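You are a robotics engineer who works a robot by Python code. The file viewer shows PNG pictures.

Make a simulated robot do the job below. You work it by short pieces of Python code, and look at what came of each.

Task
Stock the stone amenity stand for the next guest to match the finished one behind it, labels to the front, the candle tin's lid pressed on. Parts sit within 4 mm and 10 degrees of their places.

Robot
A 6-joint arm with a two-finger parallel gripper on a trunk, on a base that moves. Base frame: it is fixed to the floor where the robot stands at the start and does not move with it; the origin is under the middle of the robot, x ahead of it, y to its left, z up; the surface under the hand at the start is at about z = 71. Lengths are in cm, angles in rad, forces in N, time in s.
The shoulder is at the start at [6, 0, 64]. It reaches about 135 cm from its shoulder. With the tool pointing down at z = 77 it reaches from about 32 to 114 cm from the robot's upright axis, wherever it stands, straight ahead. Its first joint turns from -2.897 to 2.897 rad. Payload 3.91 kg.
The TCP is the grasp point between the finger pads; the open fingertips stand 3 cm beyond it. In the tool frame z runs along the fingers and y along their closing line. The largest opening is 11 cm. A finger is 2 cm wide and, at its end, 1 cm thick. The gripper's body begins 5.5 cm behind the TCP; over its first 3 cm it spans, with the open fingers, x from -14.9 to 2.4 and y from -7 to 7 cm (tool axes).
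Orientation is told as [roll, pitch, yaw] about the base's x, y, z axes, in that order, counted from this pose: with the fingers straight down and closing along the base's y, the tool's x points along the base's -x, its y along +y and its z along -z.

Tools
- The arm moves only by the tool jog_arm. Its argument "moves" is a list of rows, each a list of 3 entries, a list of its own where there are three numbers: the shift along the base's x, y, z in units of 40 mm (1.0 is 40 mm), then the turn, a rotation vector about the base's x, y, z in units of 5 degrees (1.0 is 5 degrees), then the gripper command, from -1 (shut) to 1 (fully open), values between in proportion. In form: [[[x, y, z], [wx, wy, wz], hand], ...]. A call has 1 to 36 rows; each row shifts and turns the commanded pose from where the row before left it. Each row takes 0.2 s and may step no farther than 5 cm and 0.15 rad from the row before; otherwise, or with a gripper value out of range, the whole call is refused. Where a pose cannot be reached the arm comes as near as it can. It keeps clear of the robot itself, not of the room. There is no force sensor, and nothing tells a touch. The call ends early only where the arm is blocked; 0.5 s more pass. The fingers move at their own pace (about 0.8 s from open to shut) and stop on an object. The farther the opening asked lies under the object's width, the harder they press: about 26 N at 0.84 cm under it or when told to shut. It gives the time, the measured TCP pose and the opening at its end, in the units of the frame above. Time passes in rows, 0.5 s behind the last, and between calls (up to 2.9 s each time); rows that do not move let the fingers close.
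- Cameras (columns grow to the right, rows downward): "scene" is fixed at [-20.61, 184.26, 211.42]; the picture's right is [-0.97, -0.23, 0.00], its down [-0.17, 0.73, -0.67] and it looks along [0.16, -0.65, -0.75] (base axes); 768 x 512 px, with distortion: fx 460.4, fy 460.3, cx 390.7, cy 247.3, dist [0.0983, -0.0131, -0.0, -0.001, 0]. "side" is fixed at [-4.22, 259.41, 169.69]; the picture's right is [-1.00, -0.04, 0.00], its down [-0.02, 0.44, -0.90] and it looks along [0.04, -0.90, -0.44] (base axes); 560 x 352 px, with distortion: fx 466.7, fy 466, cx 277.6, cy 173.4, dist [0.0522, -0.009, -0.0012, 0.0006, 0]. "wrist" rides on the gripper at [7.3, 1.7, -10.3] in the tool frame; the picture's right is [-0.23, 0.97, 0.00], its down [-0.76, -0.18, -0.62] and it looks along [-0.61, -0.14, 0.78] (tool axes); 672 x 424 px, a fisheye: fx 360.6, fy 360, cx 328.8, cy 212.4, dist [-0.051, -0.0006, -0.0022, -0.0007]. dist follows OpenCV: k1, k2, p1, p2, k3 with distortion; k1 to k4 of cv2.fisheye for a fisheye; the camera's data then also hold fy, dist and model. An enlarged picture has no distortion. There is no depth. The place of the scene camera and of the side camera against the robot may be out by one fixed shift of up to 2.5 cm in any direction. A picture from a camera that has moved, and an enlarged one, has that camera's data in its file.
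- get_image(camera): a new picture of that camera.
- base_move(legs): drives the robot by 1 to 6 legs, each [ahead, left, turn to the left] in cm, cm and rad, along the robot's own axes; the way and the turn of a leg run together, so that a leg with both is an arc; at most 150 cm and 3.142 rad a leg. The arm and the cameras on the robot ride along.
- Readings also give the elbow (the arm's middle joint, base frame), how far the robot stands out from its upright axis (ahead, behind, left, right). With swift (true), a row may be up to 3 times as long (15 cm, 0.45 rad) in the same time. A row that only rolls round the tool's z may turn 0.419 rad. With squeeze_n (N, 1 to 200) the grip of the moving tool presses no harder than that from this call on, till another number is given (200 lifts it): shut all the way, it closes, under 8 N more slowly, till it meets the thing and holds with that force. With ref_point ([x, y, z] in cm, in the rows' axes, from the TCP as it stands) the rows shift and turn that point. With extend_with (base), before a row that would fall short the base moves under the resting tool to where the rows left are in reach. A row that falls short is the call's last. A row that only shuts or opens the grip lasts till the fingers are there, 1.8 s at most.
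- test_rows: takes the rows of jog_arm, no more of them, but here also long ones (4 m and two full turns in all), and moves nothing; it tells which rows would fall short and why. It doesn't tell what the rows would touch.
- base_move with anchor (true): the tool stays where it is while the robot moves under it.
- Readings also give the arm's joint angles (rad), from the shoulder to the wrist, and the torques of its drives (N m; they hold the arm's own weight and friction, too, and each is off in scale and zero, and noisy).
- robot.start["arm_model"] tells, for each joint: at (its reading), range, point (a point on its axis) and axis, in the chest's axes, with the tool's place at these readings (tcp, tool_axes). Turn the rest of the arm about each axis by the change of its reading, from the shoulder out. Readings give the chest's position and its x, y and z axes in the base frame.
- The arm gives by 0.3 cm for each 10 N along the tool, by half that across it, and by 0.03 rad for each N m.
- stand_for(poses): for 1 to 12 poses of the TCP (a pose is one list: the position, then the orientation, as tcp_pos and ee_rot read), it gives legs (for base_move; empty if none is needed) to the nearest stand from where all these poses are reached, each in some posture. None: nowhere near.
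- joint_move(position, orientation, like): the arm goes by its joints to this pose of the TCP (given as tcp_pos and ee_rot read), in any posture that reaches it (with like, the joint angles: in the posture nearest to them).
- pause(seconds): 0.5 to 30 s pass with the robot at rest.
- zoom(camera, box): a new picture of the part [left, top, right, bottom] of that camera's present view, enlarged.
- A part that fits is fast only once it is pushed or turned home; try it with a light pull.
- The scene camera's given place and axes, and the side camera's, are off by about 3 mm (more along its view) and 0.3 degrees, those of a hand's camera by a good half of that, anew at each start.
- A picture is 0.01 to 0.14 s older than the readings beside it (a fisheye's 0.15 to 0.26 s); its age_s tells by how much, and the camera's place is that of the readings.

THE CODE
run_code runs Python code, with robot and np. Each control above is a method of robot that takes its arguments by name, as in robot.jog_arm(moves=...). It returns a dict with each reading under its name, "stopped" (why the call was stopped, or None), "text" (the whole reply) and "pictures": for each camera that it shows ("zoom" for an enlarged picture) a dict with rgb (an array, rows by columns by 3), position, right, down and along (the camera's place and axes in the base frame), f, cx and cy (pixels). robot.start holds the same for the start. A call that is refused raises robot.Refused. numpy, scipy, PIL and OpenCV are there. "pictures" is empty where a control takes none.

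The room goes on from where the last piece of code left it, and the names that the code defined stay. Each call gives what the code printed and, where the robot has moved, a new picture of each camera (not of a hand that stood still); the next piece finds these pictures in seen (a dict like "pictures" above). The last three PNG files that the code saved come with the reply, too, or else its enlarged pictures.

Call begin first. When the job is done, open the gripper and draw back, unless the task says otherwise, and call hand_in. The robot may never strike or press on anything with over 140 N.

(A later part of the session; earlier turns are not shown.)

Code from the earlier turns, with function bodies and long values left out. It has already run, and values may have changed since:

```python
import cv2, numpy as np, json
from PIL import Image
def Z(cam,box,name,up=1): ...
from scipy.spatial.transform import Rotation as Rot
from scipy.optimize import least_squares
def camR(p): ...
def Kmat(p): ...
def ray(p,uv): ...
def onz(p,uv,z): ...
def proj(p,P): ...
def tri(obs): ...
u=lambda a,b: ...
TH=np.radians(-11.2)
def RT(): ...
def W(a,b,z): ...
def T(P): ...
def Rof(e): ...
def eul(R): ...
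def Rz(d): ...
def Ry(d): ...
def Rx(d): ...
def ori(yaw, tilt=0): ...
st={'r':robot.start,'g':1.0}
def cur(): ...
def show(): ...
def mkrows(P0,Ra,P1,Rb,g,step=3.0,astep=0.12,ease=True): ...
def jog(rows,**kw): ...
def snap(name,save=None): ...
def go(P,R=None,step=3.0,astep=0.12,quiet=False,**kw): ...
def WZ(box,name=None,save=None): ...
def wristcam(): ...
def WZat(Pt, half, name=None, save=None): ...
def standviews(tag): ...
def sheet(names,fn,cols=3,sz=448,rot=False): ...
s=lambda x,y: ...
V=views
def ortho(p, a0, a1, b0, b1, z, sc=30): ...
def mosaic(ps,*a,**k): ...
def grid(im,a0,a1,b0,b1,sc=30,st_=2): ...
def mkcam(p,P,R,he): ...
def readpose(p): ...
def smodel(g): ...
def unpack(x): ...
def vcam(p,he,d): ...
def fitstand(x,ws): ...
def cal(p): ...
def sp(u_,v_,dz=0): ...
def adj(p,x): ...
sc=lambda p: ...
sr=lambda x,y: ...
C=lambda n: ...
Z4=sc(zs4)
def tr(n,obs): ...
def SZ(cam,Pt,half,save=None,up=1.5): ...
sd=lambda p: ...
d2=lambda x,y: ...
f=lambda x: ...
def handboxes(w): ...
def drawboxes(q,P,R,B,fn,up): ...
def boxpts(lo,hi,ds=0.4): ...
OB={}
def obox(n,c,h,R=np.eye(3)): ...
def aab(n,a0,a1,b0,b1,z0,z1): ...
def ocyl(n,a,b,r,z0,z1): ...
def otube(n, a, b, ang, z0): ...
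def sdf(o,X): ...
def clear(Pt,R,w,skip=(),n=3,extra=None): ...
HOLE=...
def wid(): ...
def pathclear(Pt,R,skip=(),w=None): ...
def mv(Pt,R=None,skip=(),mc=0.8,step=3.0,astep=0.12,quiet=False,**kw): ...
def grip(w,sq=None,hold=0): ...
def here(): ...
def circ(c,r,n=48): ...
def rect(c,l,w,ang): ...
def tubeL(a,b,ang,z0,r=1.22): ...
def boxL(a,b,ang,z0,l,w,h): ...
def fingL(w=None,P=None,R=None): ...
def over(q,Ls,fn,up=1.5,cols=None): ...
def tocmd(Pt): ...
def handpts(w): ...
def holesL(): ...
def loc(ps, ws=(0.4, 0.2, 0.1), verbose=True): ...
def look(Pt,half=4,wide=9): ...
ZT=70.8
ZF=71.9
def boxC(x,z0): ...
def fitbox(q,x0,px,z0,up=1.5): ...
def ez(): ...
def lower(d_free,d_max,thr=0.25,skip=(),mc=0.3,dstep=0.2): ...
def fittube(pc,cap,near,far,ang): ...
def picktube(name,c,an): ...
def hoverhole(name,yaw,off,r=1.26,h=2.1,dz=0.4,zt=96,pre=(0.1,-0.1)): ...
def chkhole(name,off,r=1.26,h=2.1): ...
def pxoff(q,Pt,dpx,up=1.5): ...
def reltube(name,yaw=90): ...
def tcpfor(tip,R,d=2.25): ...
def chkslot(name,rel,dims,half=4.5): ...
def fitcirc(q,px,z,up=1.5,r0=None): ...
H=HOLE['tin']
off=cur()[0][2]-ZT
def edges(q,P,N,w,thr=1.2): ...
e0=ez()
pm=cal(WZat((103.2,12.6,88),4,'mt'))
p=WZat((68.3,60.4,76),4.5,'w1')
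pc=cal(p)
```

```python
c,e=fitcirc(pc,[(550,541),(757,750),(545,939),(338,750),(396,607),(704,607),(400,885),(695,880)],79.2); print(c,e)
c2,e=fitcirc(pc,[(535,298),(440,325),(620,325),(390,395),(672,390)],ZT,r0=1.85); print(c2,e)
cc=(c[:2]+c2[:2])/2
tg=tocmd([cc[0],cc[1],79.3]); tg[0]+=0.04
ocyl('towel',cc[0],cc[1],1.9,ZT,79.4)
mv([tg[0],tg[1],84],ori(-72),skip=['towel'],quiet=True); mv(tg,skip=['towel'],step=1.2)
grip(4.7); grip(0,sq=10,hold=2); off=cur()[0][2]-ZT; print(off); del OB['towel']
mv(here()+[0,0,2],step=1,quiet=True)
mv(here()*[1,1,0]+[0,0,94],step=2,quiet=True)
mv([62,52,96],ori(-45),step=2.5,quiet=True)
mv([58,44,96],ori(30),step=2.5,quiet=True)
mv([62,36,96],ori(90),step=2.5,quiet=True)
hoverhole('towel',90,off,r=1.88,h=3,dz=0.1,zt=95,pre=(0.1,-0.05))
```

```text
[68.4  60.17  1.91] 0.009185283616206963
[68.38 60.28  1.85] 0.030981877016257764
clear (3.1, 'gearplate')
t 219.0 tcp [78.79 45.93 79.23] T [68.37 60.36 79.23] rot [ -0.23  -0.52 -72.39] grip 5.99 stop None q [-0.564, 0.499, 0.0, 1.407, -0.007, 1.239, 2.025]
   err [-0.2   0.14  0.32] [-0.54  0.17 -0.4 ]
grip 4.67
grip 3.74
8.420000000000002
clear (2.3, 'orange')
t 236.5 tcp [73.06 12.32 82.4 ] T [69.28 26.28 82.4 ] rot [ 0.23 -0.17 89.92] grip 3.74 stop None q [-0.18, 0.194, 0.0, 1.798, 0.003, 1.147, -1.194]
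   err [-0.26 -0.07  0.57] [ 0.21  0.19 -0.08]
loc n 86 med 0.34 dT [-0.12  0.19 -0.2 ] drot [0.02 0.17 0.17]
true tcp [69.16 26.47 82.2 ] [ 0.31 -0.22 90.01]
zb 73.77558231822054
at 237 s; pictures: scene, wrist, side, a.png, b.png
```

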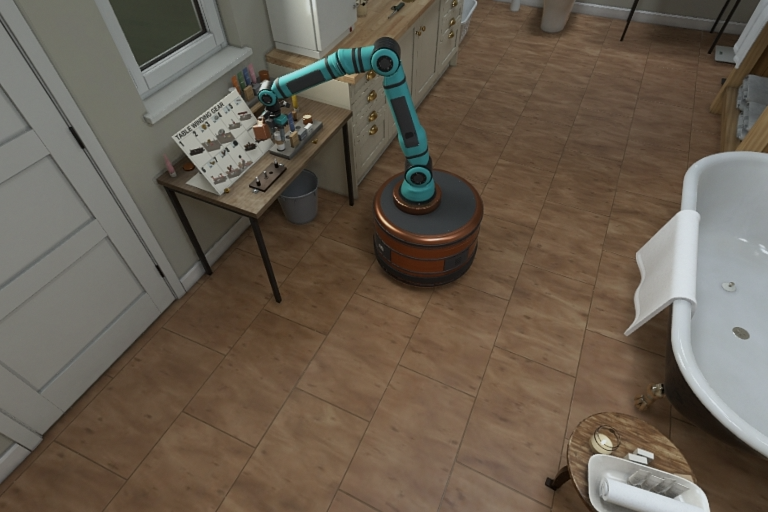

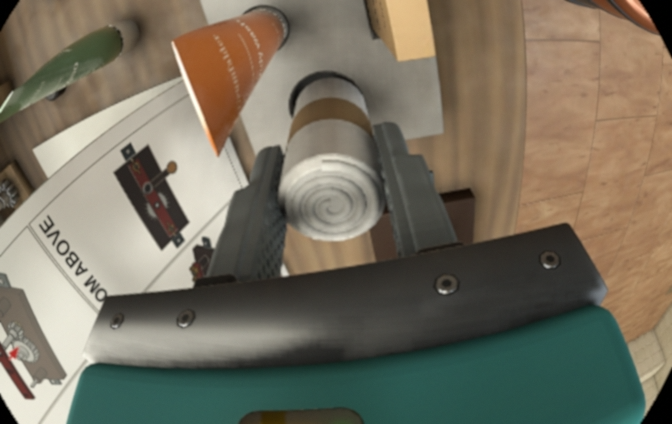

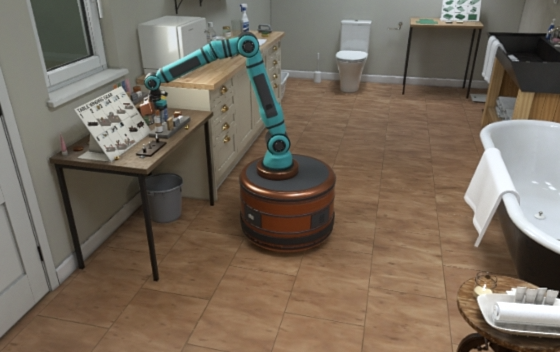

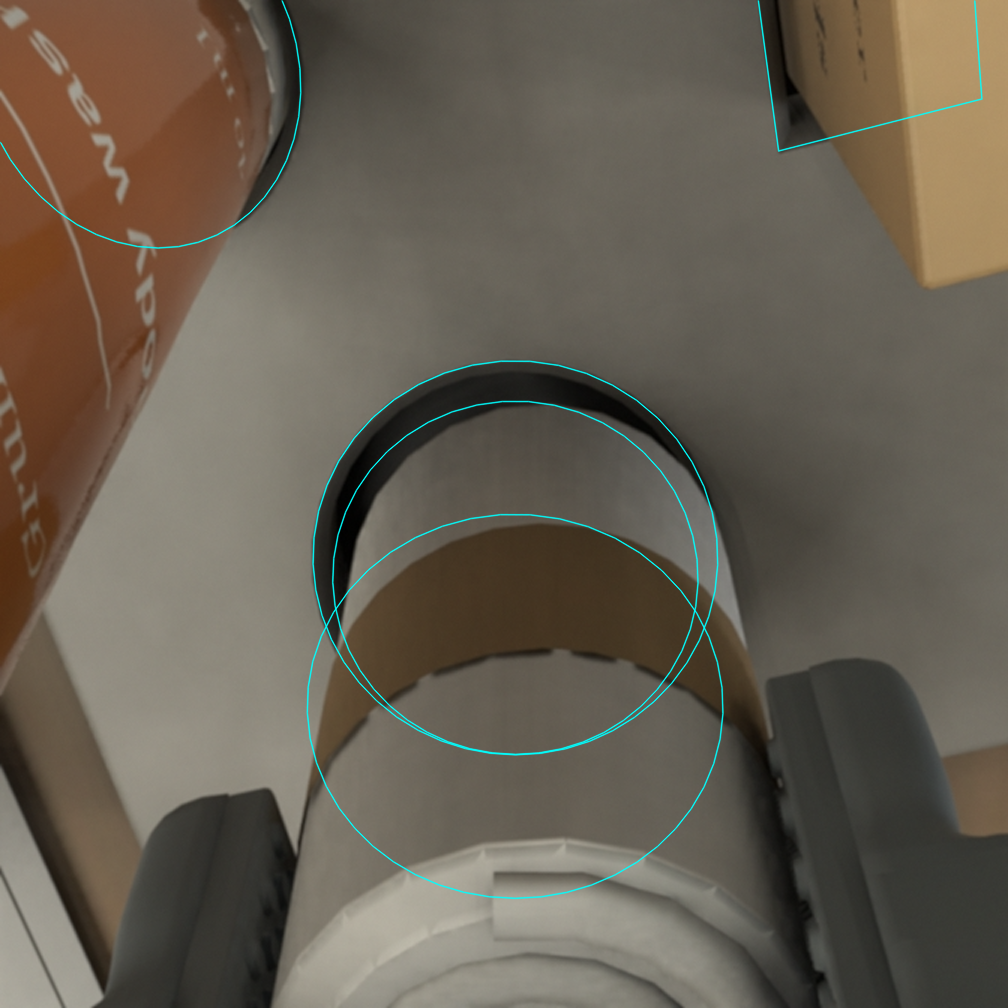

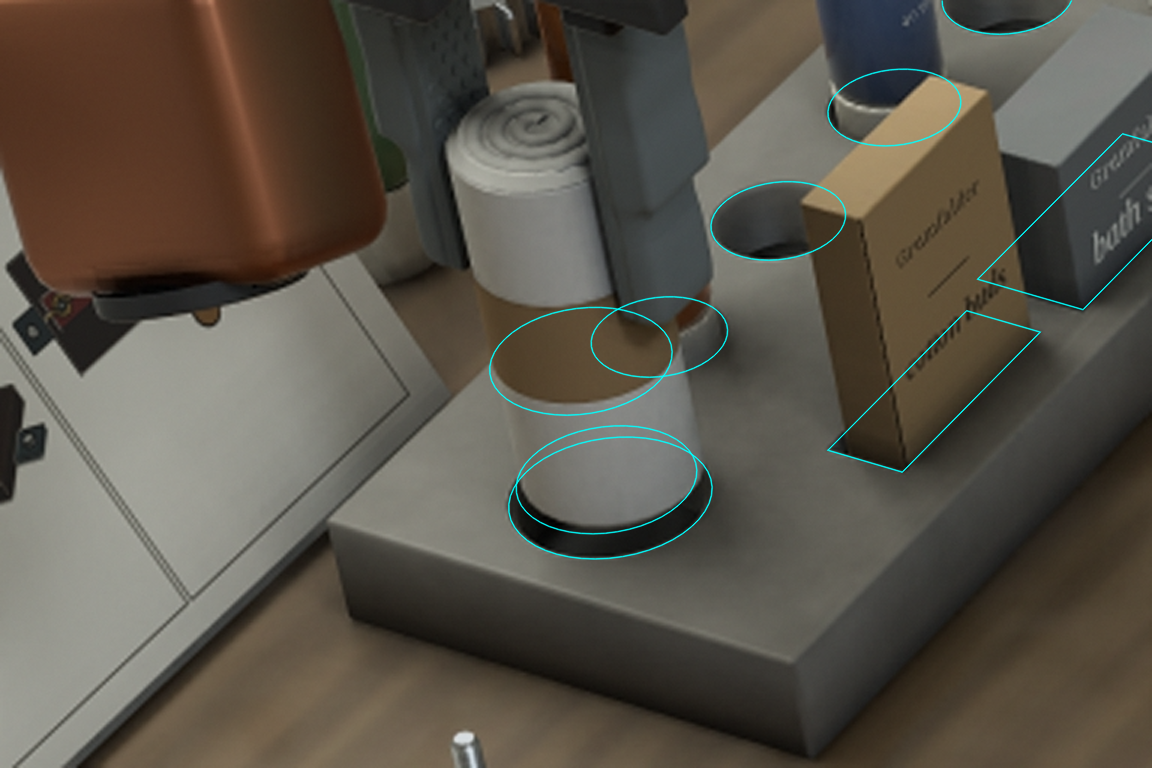

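```python
H=HOLE['towel']; d=pxoff(st['pc'],(H[0],H[1],st['zb']),(20,0)); print(d, pxoff(st['q'],(H[0],H[1],st['zb']),(6,-4)))
mv(here()-d*[1,1,0]-[0,0,0.3],step=1)
chkhole('towel',off,1.88,3)
```

```text
[-0.2   0.05  0.  ] [-0.04 -0.17 -0.  ]
clear (2.2, 'orange')
t 237.1 tcp [73.2  12.32 82.03] T [69.41 26.3  82.03] rot [ 0.23 -0.17 89.92] grip 3.74 stop None q [-0.18, 0.199, 0.0, 1.798, 0.003, 1.143, -1.194]
   err [-0.31  0.01  0.5 ] [ 0.21  0.19 -0.08]
loc n 85 med 0.32 dT [-0.18  0.17  0.03] drot [-0.08  0.12  0.14]
true tcp [69.23 26.47 82.06] [ 0.39 -0.15 90.02]
zb 73.64070241813329
at 237 s; pictures: scene, wrist, side, a.png, b.png
```

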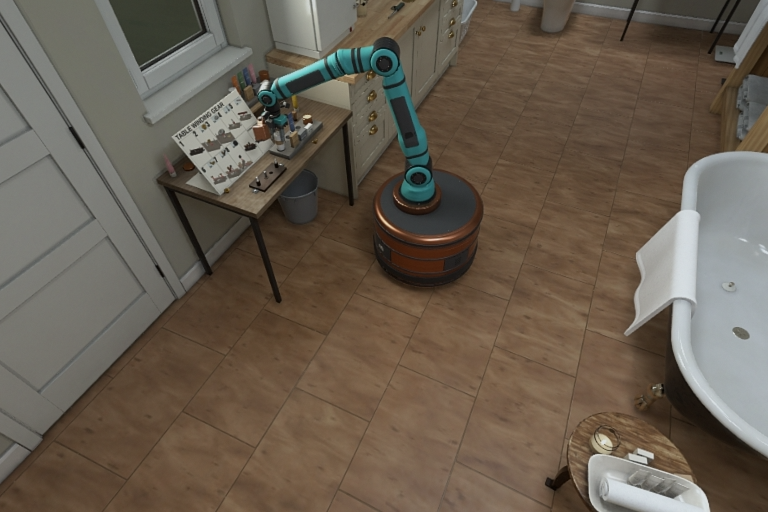

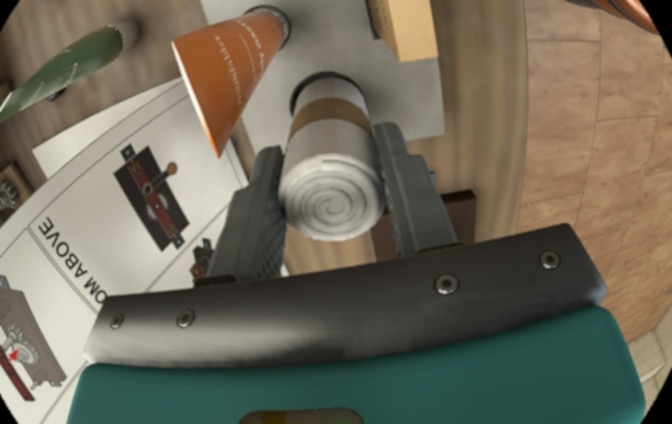

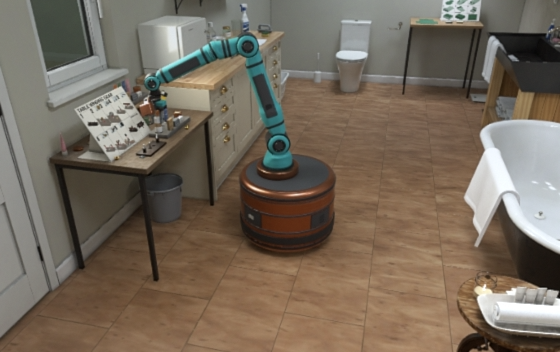

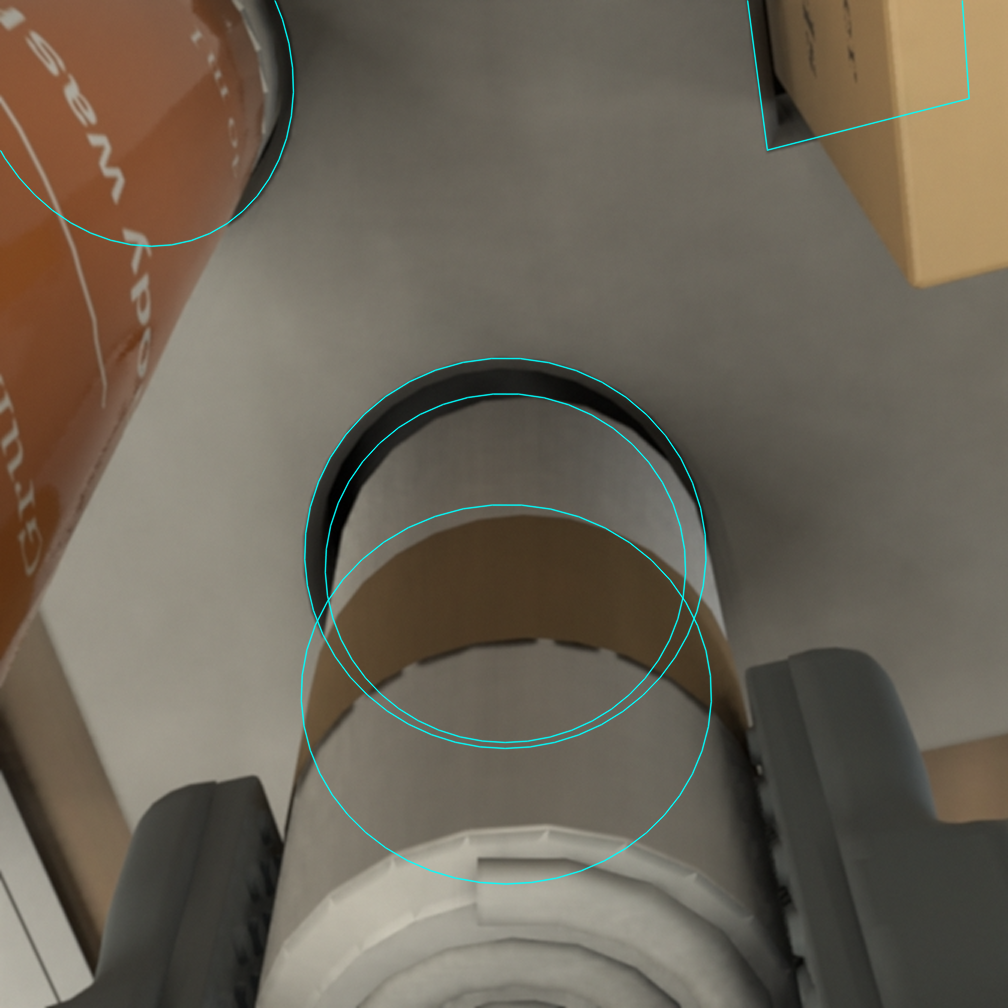

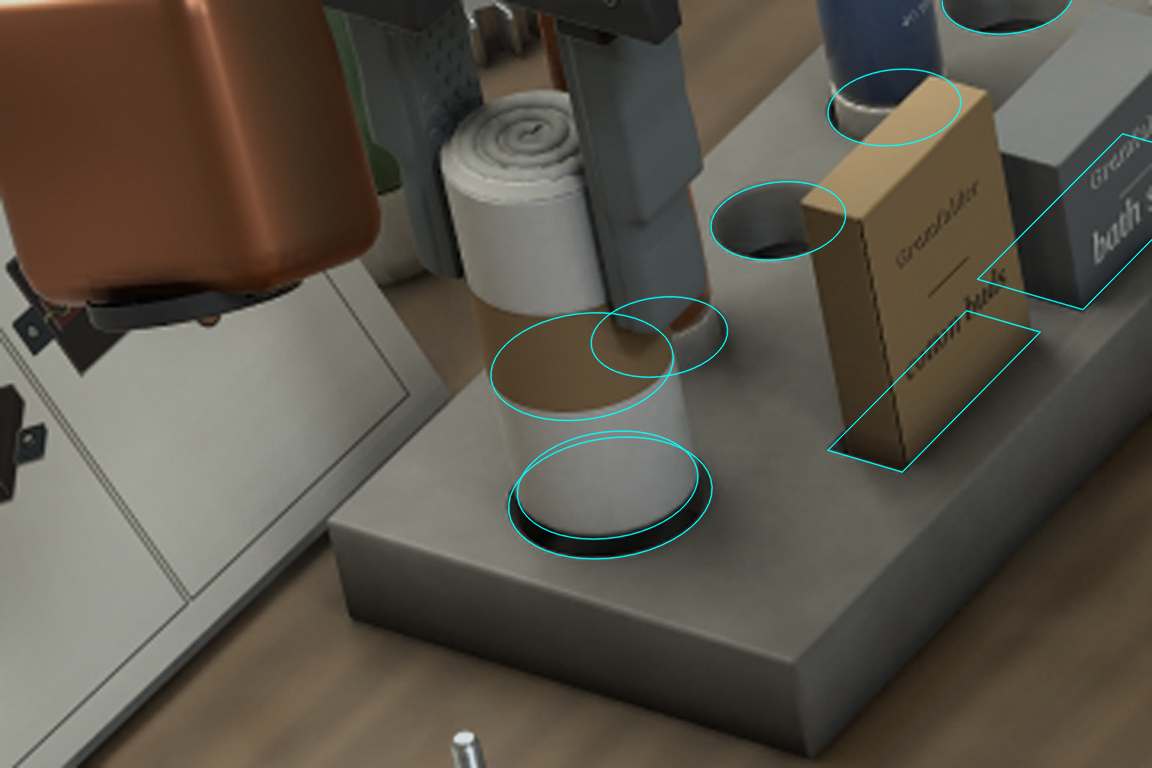

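```python
def lower2(dmax,ds=0.28,thr=3.5,mc=0.3,skip=()):
    z0=here()[2]; tq=st['r']['joint torques']; base=[tq[1]+tq[3]]
    while z0-here()[2]<dmax-1e-6:
        mv(here()-[0,0,min(ds,dmax-(z0-here()[2]))],quiet=True,mc=mc,skip=skip); tq=st['r']['joint torques']; s_=tq[1]+tq[3]
        dt=s_-np.median(base[-3:]); print(f' dz {z0-here()[2]:.2f} ez {ez():.2f} dtq {dt:.1f}')
        if dt>thr: return z0-here()[2]
        base.append(s_)
    return None
mv(here()+[0.08,0,0],quiet=True)
print(lower2(2.1))
chkhole('towel',off,1.88,3)
```

```text
dz 0.28 ez 0.50 dtq 0.7
 dz 0.56 ez 0.46 dtq 0.1
 dz 0.84 ez 0.31 dtq -0.6
 dz 1.12 ez 0.52 dtq 0.3
 dz 1.40 ez 0.54 dtq -0.2
 dz 1.68 ez 0.48 dtq 0.2
 dz 1.96 ez 0.74 dtq 7.7
1.960000000000008
loc n 94 med 0.35 dT [-0.09  0.31 -0.06] drot [-0.05  0.16  0.17]
true tcp [69.42 26.47 80.25] [ 0.22 -0.19 89.93]
zb 71.83105100476162
at 242 s; pictures: scene, wrist, side, a.png, b.png
```

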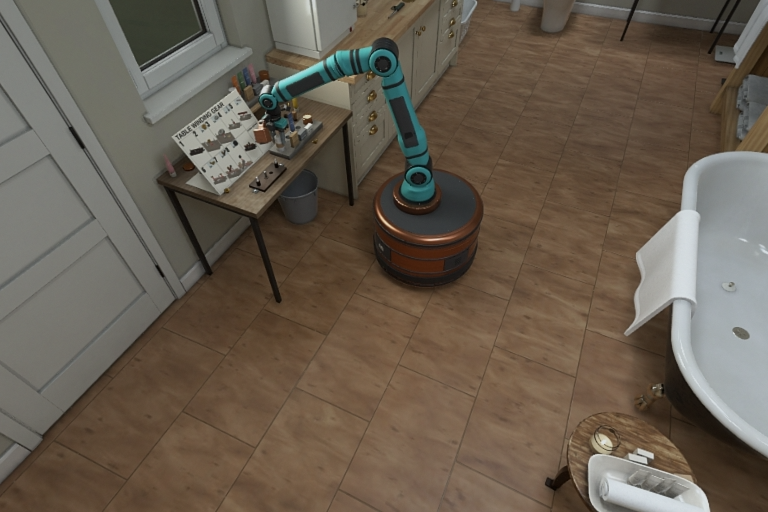

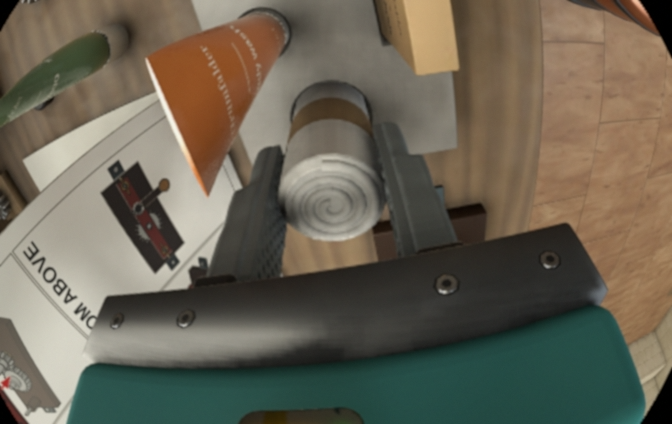

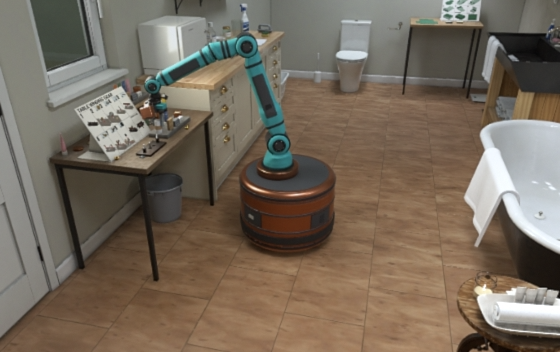

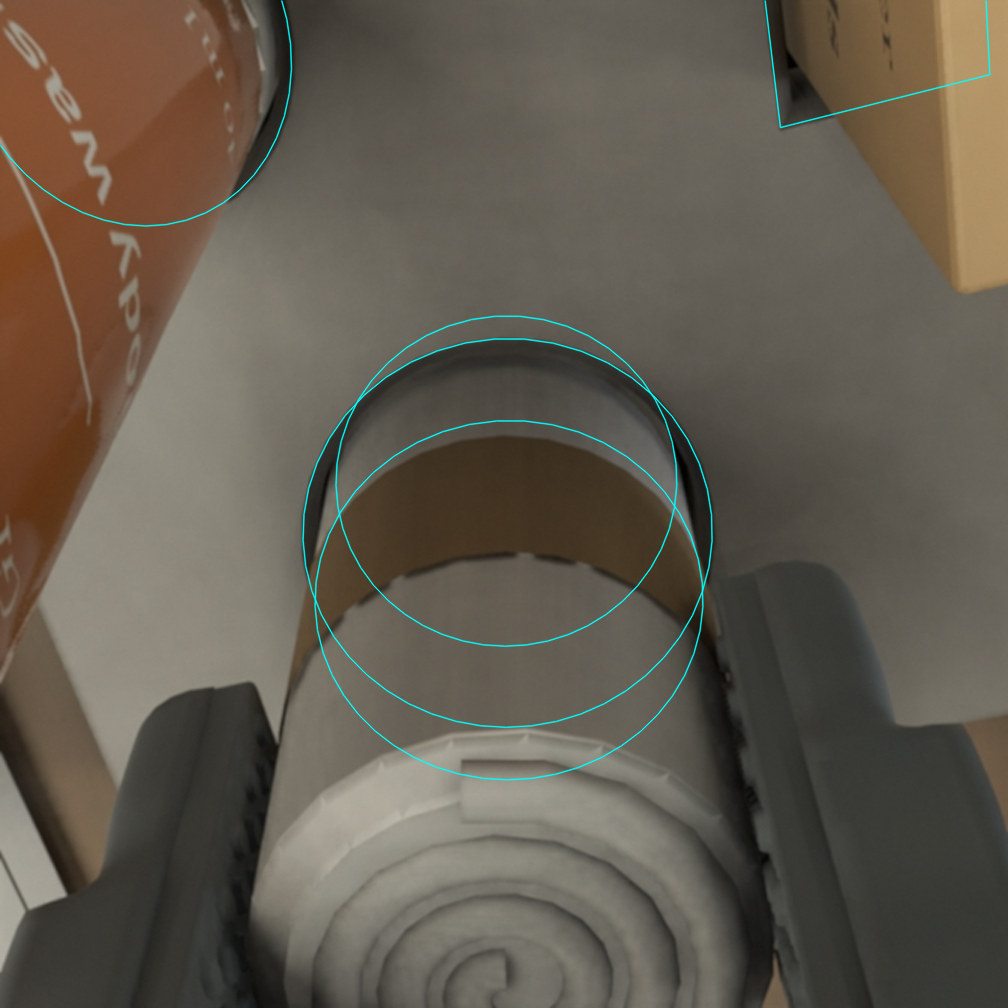

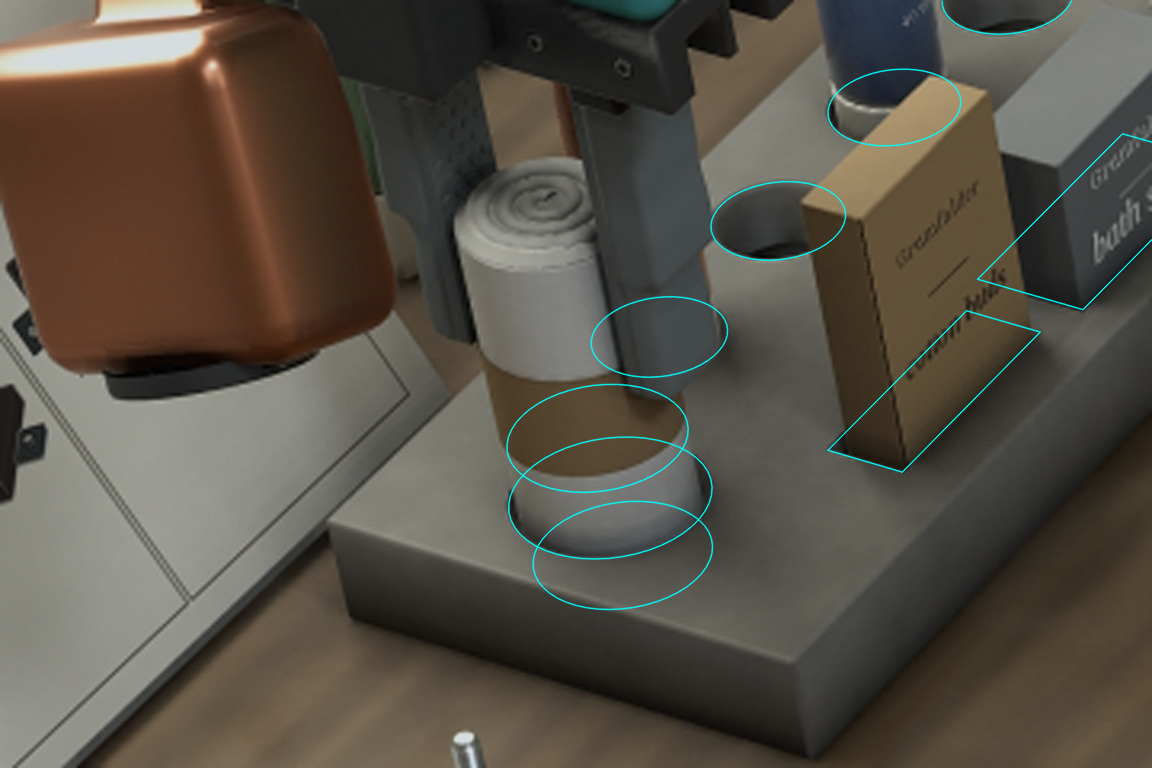

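```python
mv(here()+[0,0,0.15],quiet=True,mc=0.3)
grip(4.3); grip(5.2)
mv(here()+[0,0,5],step=1.2,quiet=True,mc=0.3); ocyl('towel',H[0],H[1],1.9,ZF,ZF+8.6)
mv(here()*[1,1,0]+[0,0,98],quiet=True)
mv([62,22,102],ori(0),quiet=True)
AM=robot.start['arm_model']; JP=np.array(AM['point']); JA=np.array(AM['axis']); JQ=np.array(AM['at']); JR=np.array(AM['range'])
def fk(q):
    R=np.eye(3); t=np.zeros(3); pts=[]
    for i in range(7):
        pts.append(R@JP[i]+t)
        if i==2: continue
        Ri=Rot.from_rotvec(JA[i]/np.linalg.norm(JA[i])*(q[i]-JQ[i])).as_matrix(); t=t+R@(JP[i]-Ri@JP[i]); R=R@Ri
    return R@np.array(AM['tcp'])+t,R@np.array(AM['tool_axes']).T,np.array(pts)
def chest(base):  # base: a,b,heading(deg, table frame) -> chest pose in the table frame
    Rb=Rz(base[2]); return np.array([base[0],base[1],0])+Rb@[6,-0.2,63.9],Rb@Ry(0.17)
def ik(base,Pt,R,q0):
    c,Rc=chest(base); Pd=Rc.T@(np.array(Pt)-c); Rd=Rc.T@RT().T@R; ix=[0,1,3,4,5,6]
    def f(x):
        q=np.zeros(7); q[ix]=x; P,Rr,_=fk(q); return np.r_[P-Pd,30*Rot.from_matrix(Rr@Rd.T).as_rotvec()]
    r=least_squares(f,np.array(q0,float)[ix]); q=np.zeros(7); q[ix]=r.x; return q,np.linalg.norm(r.fun),fk(q)[2]@Rc.T+c
def armclear(pts,n=2):
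    S=np.vstack([pts[5]+(pts[4]-pts[5])*s_ for s_ in np.linspace(0,1,30)]); S2=np.vstack([pts[1]+(pts[3]-pts[1])*s_ for s_ in np.linspace(0,1,30)]+[pts[4]+(pts[3]-pts[4])*s_ for s_ in np.linspace(0,1,10)])
    return sorted((round(float(min(min(sdf(o,S).min()-5.5,sdf(o,S2).min()-9) for o in os_)),1),k) for k,os_ in OB.items())[:n]
def baseT():
    x,y,h=st['r']['robot x, y, heading']; b=T([x,y,0]); return (b[0],b[1],np.degrees(h-TH))
show(); print(baseT(), ik(baseT(),here(),st['cR'],st['r']['joint angles'])[:2])
for yw,t in ((15.4,28),(15.4,32),(15.4,36),(195.4,0),(195.4,-6),(195.4,-10)):
    R=ori(yw,t); P=tcpfor([81.3,18.2,78.6],R,2.8); print(yw,t,clear(P,R,3.5,['green'],4))
# sill from the fixed cameras
s1=SZ('scene',(106,60,92),14,'a.png'); s2=SZ('side',(106,60,88),18,'b.png',2)
```

```text
grip 4.36
grip 5.25
t 250.9 tcp [ 64.97   9.37 102.54] T [ 61.91  21.81 102.54] rot [-0.06 -0.23 -0.14] grip 5.25 stop None q [-0.161, -0.007, 0.0, 1.662, -0.003, 1.48, 0.36]
(np.float64(0.17113623339622858), np.float64(0.2683512429987079), np.float64(11.085408440973834)) (array([-0.16,  0.  ,  0.  ,  1.66,  0.  ,  1.47,  0.35]), np.float64(2.560788782250898e-14))
15.4 28 [(0.6, 'sign'), (1.8, 'orange'), (2.9, 'blue'), (3.6, 'green')]
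15.4 32 [(0.9, 'sign'), (1.2, 'orange'), (2.5, 'blue'), (3.7, 'green')]
15.4 36 [(0.6, 'orange'), (1.0, 'sign'), (2.4, 'blue'), (3.2, 'buds')]
195.4 0 [(0.9, 'sign'), (2.6, 'blue'), (2.9, 'orange'), (3.9, 'green')]
195.4 -6 [(0.9, 'sign'), (1.5, 'blue'), (2.5, 'orange'), (3.8, 'green')]
195.4 -10 [(0.7, 'blue'), (0.9, 'sign'), (2.5, 'orange'), (3.7, 'green')]
at 251 s; pictures: scene, wrist, side, a.png, b.png
```

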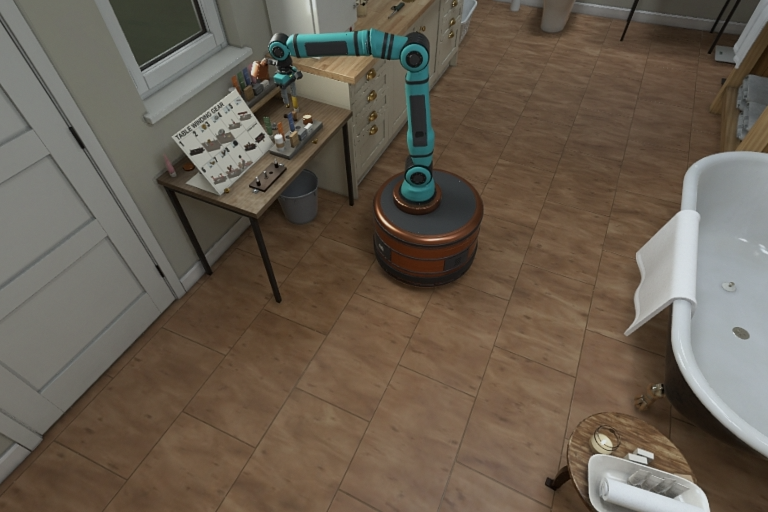

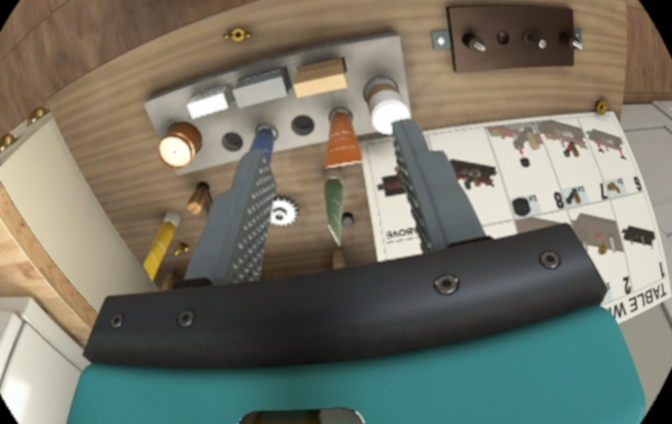

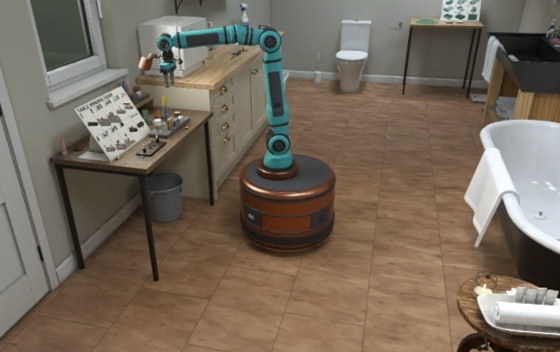

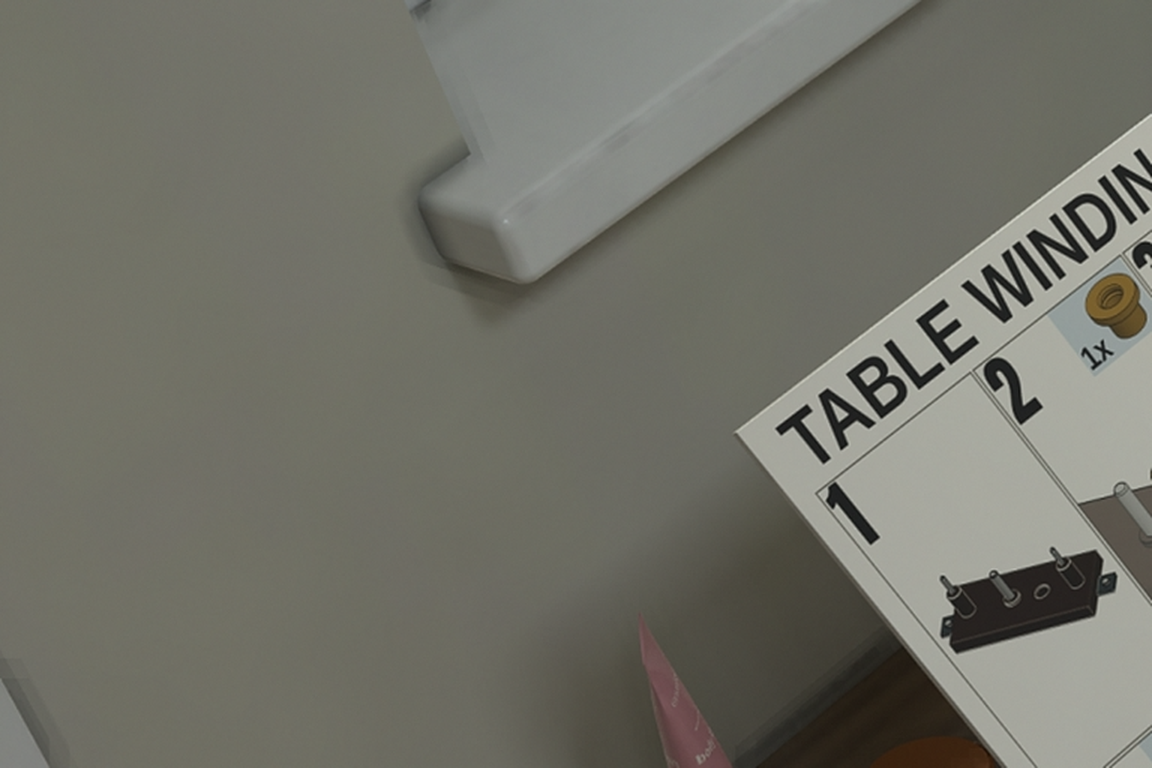

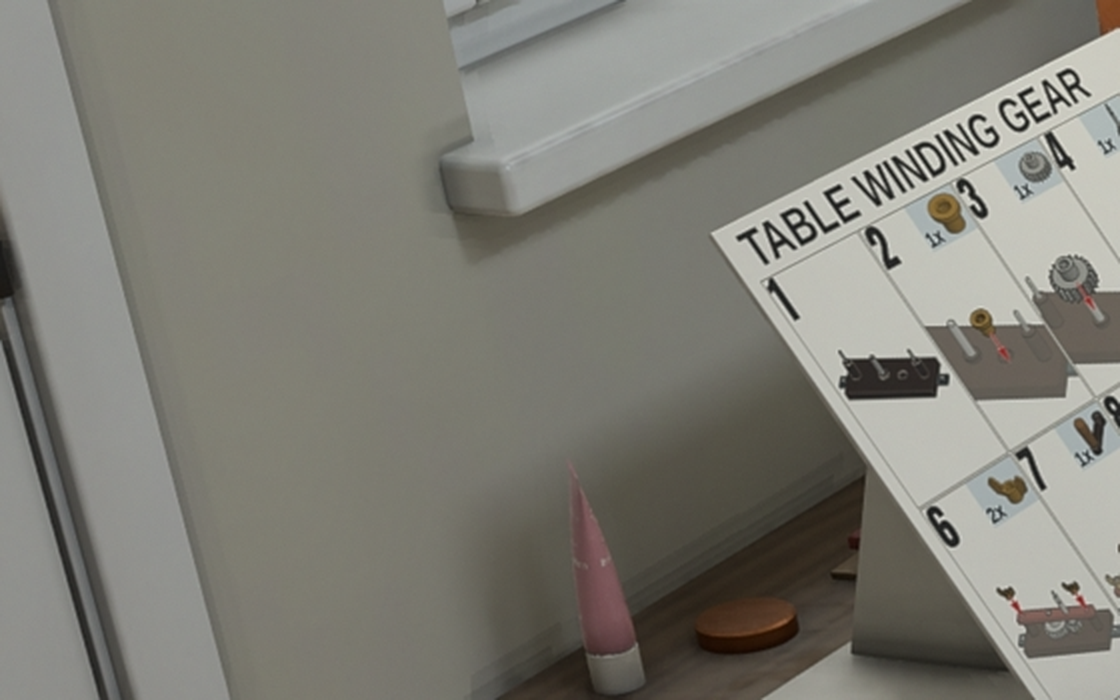

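```python
tr('sill top front',[(s1,u(506,218)),(s2,d2(512,170))]); tr('sill bot front',[(s1,u(527,285)),(s2,d2(518,217))]); tr('sill bot wall',[(s1,u(441,257)),(s2,d2(448,208))])
tr('pink far top',[(s1,u(641,611)),(s2,d2(571,461))]); tr('pink near top',[(s1,u(644,662)),(s2,d2(572,492))])
tr('gusset',[(Z4,u(566,494)),(s2,d2(852,653))])
print('pink base',T(onz(s2,d2(619,683),ZT)),T(onz(Z4,u(310,512),ZT)))
print('wall', [T(onz(s2,d2(*k),ZT)) for k in ((500,698),(860,478))])
```

```text
sill top front [108.32  57.92  97.31] [0.18, 0.18]
sill bot front [108.02  58.5   94.98] [0.11, 0.11]
sill bot wall [112.    58.58  95.15] [0.06, 0.06]
pink far top [105.99  61.03  82.82] [0.15, 0.15]
pink near top [105.15  62.41  81.7 ] [0.12, 0.12]
gusset [94.9  56.43 71.13] [0.03, 0.03]
pink base [104.94  62.18  70.8 ] [105.26  62.11  70.8 ]
wall [array([109.76,  65.32,  70.8 ]), array([109.79,  33.35,  70.8 ])]
at 251 s; pictures: none, as the robot has not moved
```

```python
aab('sill',107.7,113,-14,58.8,94.7,98); aab('wall',111.6,130,-100,200,0,200); aab('gusset',84,95.1,56,56.8,ZT,95)
otube('pink',105.1,62.15,132,ZT)
def baseclear(b):
    # distance of the round base from the table's outline (legs at the corners) and the wall
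    d=np.hypot(max(55.2-b[0],0,b[0]-110),max(-22.4-b[1],0,b[1]-67.8)); return round(min(d,110-b[0])-30.5,1)
q0=[0,0.4,0,1.5,0,1.0,0]
print('pink')
for t in (35,45,55):
    R=ori(-48,t); P=tcpfor([105.1,62.15,79],R,2.3); print(t,clear(P,R,3.5,['pink'],4))
    for b in ((10,85,0),(20,85,0),(25,100,0),(45,110,0)):
        q,e,pts=ik(b,P,R,[0,0.4,0,1.5,0.5,0.6,0]); print('   ',b,baseclear(b),q,round(e,2),armclear(pts))
OBp=OB.pop('pink'); print('lid')
for yw,t in ((-90,0),(-90,20),(-90,30),(-90,45),(-75,30),(-75,45),(-60,45)):
    R=ori(yw,t); P=tcpfor([102.06,55,ZT+0.15+np.sin(np.radians(t))],R,3); print(yw,t,P,clear(P,R,6.6,['lid','table'],5))
    for b in ((10,85,0),(20,85,0),(25,100,0),(45,110,0),(70,115,-45)):
        q,e,pts=ik(b,P,R,[0,0.4,0,1.5,0.5,0.9,1]); print('   ',b,baseclear(b),q,round(e,2),armclear(pts))
OB['pink']=OBp
```

```text
pink
35 [(-1.5, 'wall'), (-1.2, 'sill'), (2.3, 'sign'), (3.5, 'pink')]
    (10, 85, 0) 17.9 [ 0.16  0.44  0.    1.54 -0.56  0.74  1.02] 0.0 [(2.4, 'sign'), (9.7, 'wall')]
    (20, 85, 0) 8.7 [ 0.18  0.29  0.    1.78 -0.6   0.66  1.06] 0.0 [(2.5, 'sign'), (9.7, 'wall')]
    (25, 100, 0) 13.6 [ 0.4   0.28  0.    1.79 -0.47  0.56  0.77] 0.0 [(2.7, 'sign'), (9.7, 'wall')]
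    (45, 110, 0) 12.9 [ 0.7   0.1   0.    2.03 -0.2   0.42  0.3 ] 0.0 [(2.7, 'sign'), (9.7, 'wall')]
45 [(0.3, 'sill'), (0.4, 'wall'), (3.7, 'pink'), (3.8, 'sign')]
    (10, 85, 0) 17.9 [ 0.14  0.42  0.    1.63 -0.88  0.64  1.31] 0.0 [(4.2, 'sign'), (11.8, 'gusset')]
    (20, 85, 0) 8.7 [ 0.16  0.27  0.    1.85 -0.96  0.58  1.39] 0.0 [(4.2, 'sign'), (11.8, 'gusset')]
    (25, 100, 0) 13.6 [ 0.39  0.26  0.    1.87 -0.86  0.42  1.15] 0.0 [(4.3, 'sign'), (11.8, 'gusset')]
    (45, 110, 0) 12.9 [ 0.69  0.07  0.    2.11 -0.53  0.21  0.63] 0.0 [(4.3, 'sign'), (11.8, 'gusset')]
55 [(2.5, 'wall'), (3.2, 'sill'), (4.0, 'pink'), (4.6, 'gusset')]
    (10, 85, 0) 17.9 [ 0.11  0.41  0.    1.7  -1.26  0.61  1.67] 0.0 [(6.0, 'sign'), (13.5, 'wall')]
    (20, 85, 0) 8.7 [ 0.13  0.26  0.    1.92  1.77 -0.57 -1.35] 0.0 [(6.0, 'sign'), (13.5, 'wall')]
    (25, 100, 0) 13.6 [ 0.37  0.25  0.    1.95  1.68 -0.38 -1.4 ] 0.0 [(6.1, 'sign'), (13.5, 'wall')]
    (45, 110, 0) 12.9 [ 0.68  0.06  0.    2.19  1.12 -0.14 -1.02] 0.0 [(6.1, 'sign'), (13.5, 'wall')]
lid
-90 0 [102.06  55.    73.95] [(-0.3, 'sill'), (-0.0, 'gusset'), (1.8, 'signbase'), (2.5, 'wall'), (4.2, 'sign')]
    (10, 85, 0) 17.9 [0.33 0.62 0.   1.31 0.   1.21 1.24] 0.0 [(-4.4, 'sign'), (-3.4, 'gusset')]
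    (20, 85, 0) 8.7 [0.37 0.47 0.   1.57 0.   1.11 1.2 ] 0.0 [(-3.2, 'sign'), (-2.7, 'gusset')]
    (25, 100, 0) 13.6 [0.56 0.5  0.   1.51 0.   1.13 1.01] 0.0 [(-3.1, 'sign'), (-2.2, 'gusset')]
    (45, 110, 0) 12.9 [0.82 0.36 0.   1.73 0.   1.05 0.75] 0.0 [(-1.2, 'sign'), (-0.9, 'gusset')]
    (70, 115, -45) 9.5 [0.32 0.17 0.   2.   0.   0.97 0.46] 0.0 [(0.1, 'sill'), (0.4, 'gusset')]
-90 20 [102.06  56.03  74.11] [(-0.0, 'gusset'), (1.3, 'sill'), (1.8, 'signbase'), (2.5, 'wall'), (4.6, 'sign')]
    (10, 85, 0) 17.9 [ 0.25  0.59  0.    1.39 -0.38  1.11  1.48] 0.0 [(-4.5, 'sign'), (1.7, 'sill')]
    (20, 85, 0) 8.7 [ 0.28  0.43  0.    1.64 -0.4   1.    1.5 ] 0.0 [(-3.7, 'sign'), (1.7, 'sill')]
    (25, 100, 0) 13.6 [ 0.48  0.45  0.    1.62 -0.38  0.94  1.3 ] 0.0 [(-2.3, 'sign'), (1.7, 'sill')]
    (45, 110, 0) 12.9 [ 0.74  0.28  0.    1.87 -0.36  0.78  1.06] 0.0 [(0.1, 'sign'), (1.7, 'sill')]
    (70, 115, -45) 9.5 [ 0.25  0.07  0.    2.15 -0.29  0.64  0.74] 0.0 [(1.7, 'sill'), (2.2, 'sign')]
-90 30 [102.06  56.5   74.05] [(0.4, 'gusset'), (1.8, 'signbase'), (2.5, 'wall'), (2.8, 'sill'), (5.4, 'sign')]
    (10, 85, 0) 17.9 [ 0.21  0.58  0.    1.42 -0.58  1.09  1.63] 0.0 [(-1.4, 'sign'), (4.0, 'wall')]
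    (20, 85, 0) 8.7 [ 0.23  0.43  0.    1.68 -0.62  1.    1.67] 0.0 [(-1.3, 'sign'), (4.0, 'wall')]
    (25, 100, 0) 13.6 [ 0.44  0.43  0.    1.67 -0.62  0.9   1.5 ] 0.0 [(0.5, 'sign'), (4.0, 'wall')]
    (45, 110, 0) 12.9 [ 0.7   0.26  0.    1.93 -0.64  0.7   1.32] 0.0 [(2.4, 'sign'), (4.0, 'wall')]
    (70, 115, -45) 9.5 [ 0.22  0.04  0.    2.22 -0.59  0.5   1.03] 0.0 [(4.0, 'wall'), (4.1, 'sign')]
-90 45 [102.06  57.12  73.78] [(1.8, 'signbase'), (2.1, 'gusset'), (2.5, 'wall'), (2.6, 'sill'), (4.0, 'table')]
    (10, 85, 0) 17.9 [ 0.15  0.59  0.    1.48 -0.89  1.12  1.85] 0.0 [(3.0, 'sign'), (4.0, 'wall')]
    (20, 85, 0) 8.7 [ 0.17  0.44  0.    1.73 -0.93  1.05  1.93] 0.0 [(3.1, 'sign'), (4.0, 'wall')]
    (25, 100, 0) 13.6 [ 0.38  0.43  0.    1.75 -0.99  0.9   1.82] 0.0 [(4.0, 'wall'), (5.0, 'sign')]
    (45, 110, 0) 12.9 [ 0.64  0.25  0.    2.02 -1.13  0.67  1.79] 0.0 [(4.0, 'wall'), (6.7, 'sign')]
    (70, 115, -45) 9.5 [ 0.16  0.02  0.    2.32 -1.32  0.44  1.76] 0.0 [(4.0, 'wall'), (8.0, 'sign')]
-75 30 [101.67  56.45  74.05] [(-0.4, 'gusset'), (1.6, 'signbase'), (2.6, 'sill'), (2.7, 'sign'), (3.1, 'wall')]
    (10, 85, 0) 17.9 [ 0.22  0.54  0.    1.5  -0.59  0.93  1.41] 0.0 [(-2.2, 'sign'), (4.7, 'gusset')]
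    (20, 85, 0) 8.7 [ 0.25  0.39  0.    1.75 -0.63  0.84  1.45] 0.0 [(-2.1, 'sign'), (4.7, 'gusset')]
    (25, 100, 0) 13.6 [ 0.46  0.39  0.    1.73 -0.59  0.74  1.24] 0.0 [(-0.8, 'sign'), (4.8, 'gusset')]
    (45, 110, 0) 12.9 [ 0.73  0.23  0.    1.97 -0.54  0.55  0.99] 0.0 [(0.6, 'sign'), (4.8, 'gusset')]
    (70, 115, -45) 9.5 [ 0.27  0.02  0.    2.24 -0.33  0.39  0.53] 0.0 [(1.8, 'sign'), (4.8, 'gusset')]
-75 45 [101.51  57.05  73.78] [(0.6, 'gusset'), (1.6, 'signbase'), (3.1, 'sill'), (3.7, 'table'), (3.9, 'wall')]
    (10, 85, 0) 17.9 [ 0.17  0.53  0.    1.59 -0.96  0.9   1.72] 0.0 [(2.1, 'sign'), (8.3, 'wall')]
    (20, 85, 0) 8.7 [ 0.19  0.38  0.    1.82 -1.03  0.84  1.81] 0.0 [(2.2, 'sign'), (8.3, 'wall')]
    (25, 100, 0) 13.6 [ 0.41  0.38  0.    1.83 -1.07  0.68  1.68] 0.0 [(3.4, 'sign'), (8.3, 'wall')]
    (45, 110, 0) 12.9 [ 0.69  0.21  0.    2.09 -1.22  0.45  1.65] 0.0 [(4.6, 'sign'), (8.3, 'wall')]
    (70, 115, -45) 9.5 [ 0.25 -0.01  0.    2.36 -1.42  0.2   1.62] 0.0 [(5.4, 'sign'), (8.3, 'wall')]
-60 45 [101.    56.84  73.78] [(-0.4, 'gusset'), (1.4, 'sign'), (1.7, 'signbase'), (2.8, 'table'), (3.9, 'sill')]
    (10, 85, 0) 17.9 [ 0.2   0.47  0.    1.68 -1.01  0.68  1.57] 0.0 [(0.0, 'sign'), (7.1, 'gusset')]
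    (20, 85, 0) 8.7 [ 0.22  0.33  0.    1.9  -1.11  0.62  1.67] 0.0 [(0.1, 'sign'), (7.1, 'gusset')]
    (25, 100, 0) 13.6 [ 0.45  0.34  0.    1.9  -1.11  0.46  1.52] 0.0 [(0.9, 'sign'), (7.1, 'gusset')]
    (45, 110, 0) 12.9 [ 0.76  0.18  0.    2.12 -1.23  0.22  1.43] 0.0 [(1.5, 'sign'), (7.1, 'gusset')]
    (70, 115, -45) 9.5 [ 0.34 -0.02  0.    2.37  1.39  0.06 -1.44] 0.0 [(1.9, 'sign'), (7.1, 'gusset')]
at 251 s; pictures: none, as the robot has not moved
```

```python
def drive(a,b,hd=None):
    b0=baseT(); d=Rz(-b0[2])@np.array([a-b0[0],b-b0[1],0]); P0,R0_=cur(); eR=st['cR'].T@R0_
    legs=[[float(d[0]),float(d[1]),0.]]
    if hd is not None: legs.append([0.,0.,float(np.radians(hd-b0[2]))])
    r=robot.base_move(legs=legs); st['r']=r; P,R=cur()
    st['cR']=Rz(baseT()[2]-b0[2])@st['cR']; st['cP']=P.copy(); show(); print(baseT(),r['stopped'])
mv([56,18,104],ori(0),quiet=True)
drive(5,26)
mv([60,14,97],ori(0))
pc,pw=look((68,14,74),9,14)
over(pc,holesL(),'a.png')
q=SZ('scene',(62,14,96),12); over(q,fingL(),'b.png')
```

```text
t 254.1 tcp [ 67.85  30.84 104.47] T [ 60.57  43.43 104.47] rot [ 0.06 -0.23 -0.14] grip 5.25 stop None q [-0.127, -0.124, 0.0, 1.747, -0.002, 1.511, 0.325]
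(np.float64(4.805081989802837), np.float64(25.67223572405162), np.float64(10.913521102434588)) None
clear (14.2, 'blue')
t 257.6 tcp [61.71  2.14 97.07] T [60.12 14.09 97.07] rot [ 0.06 -0.23 -0.14] grip 5.25 stop None q [0.45, -0.145, 0.0, 1.902, 0.002, 1.379, -0.253]
   err [0.13 0.06 0.07] [ 0.01 -0.24 -0.14]
loc n 284 med 0.56 dT [-0.15 -0.05 -0.02] drot [0.02 0.01 0.05]
true tcp [59.97 14.03 97.05] [ 0.07 -0.29 -0.08]
at 258 s; pictures: scene, wrist, side, a.png, b.png
```

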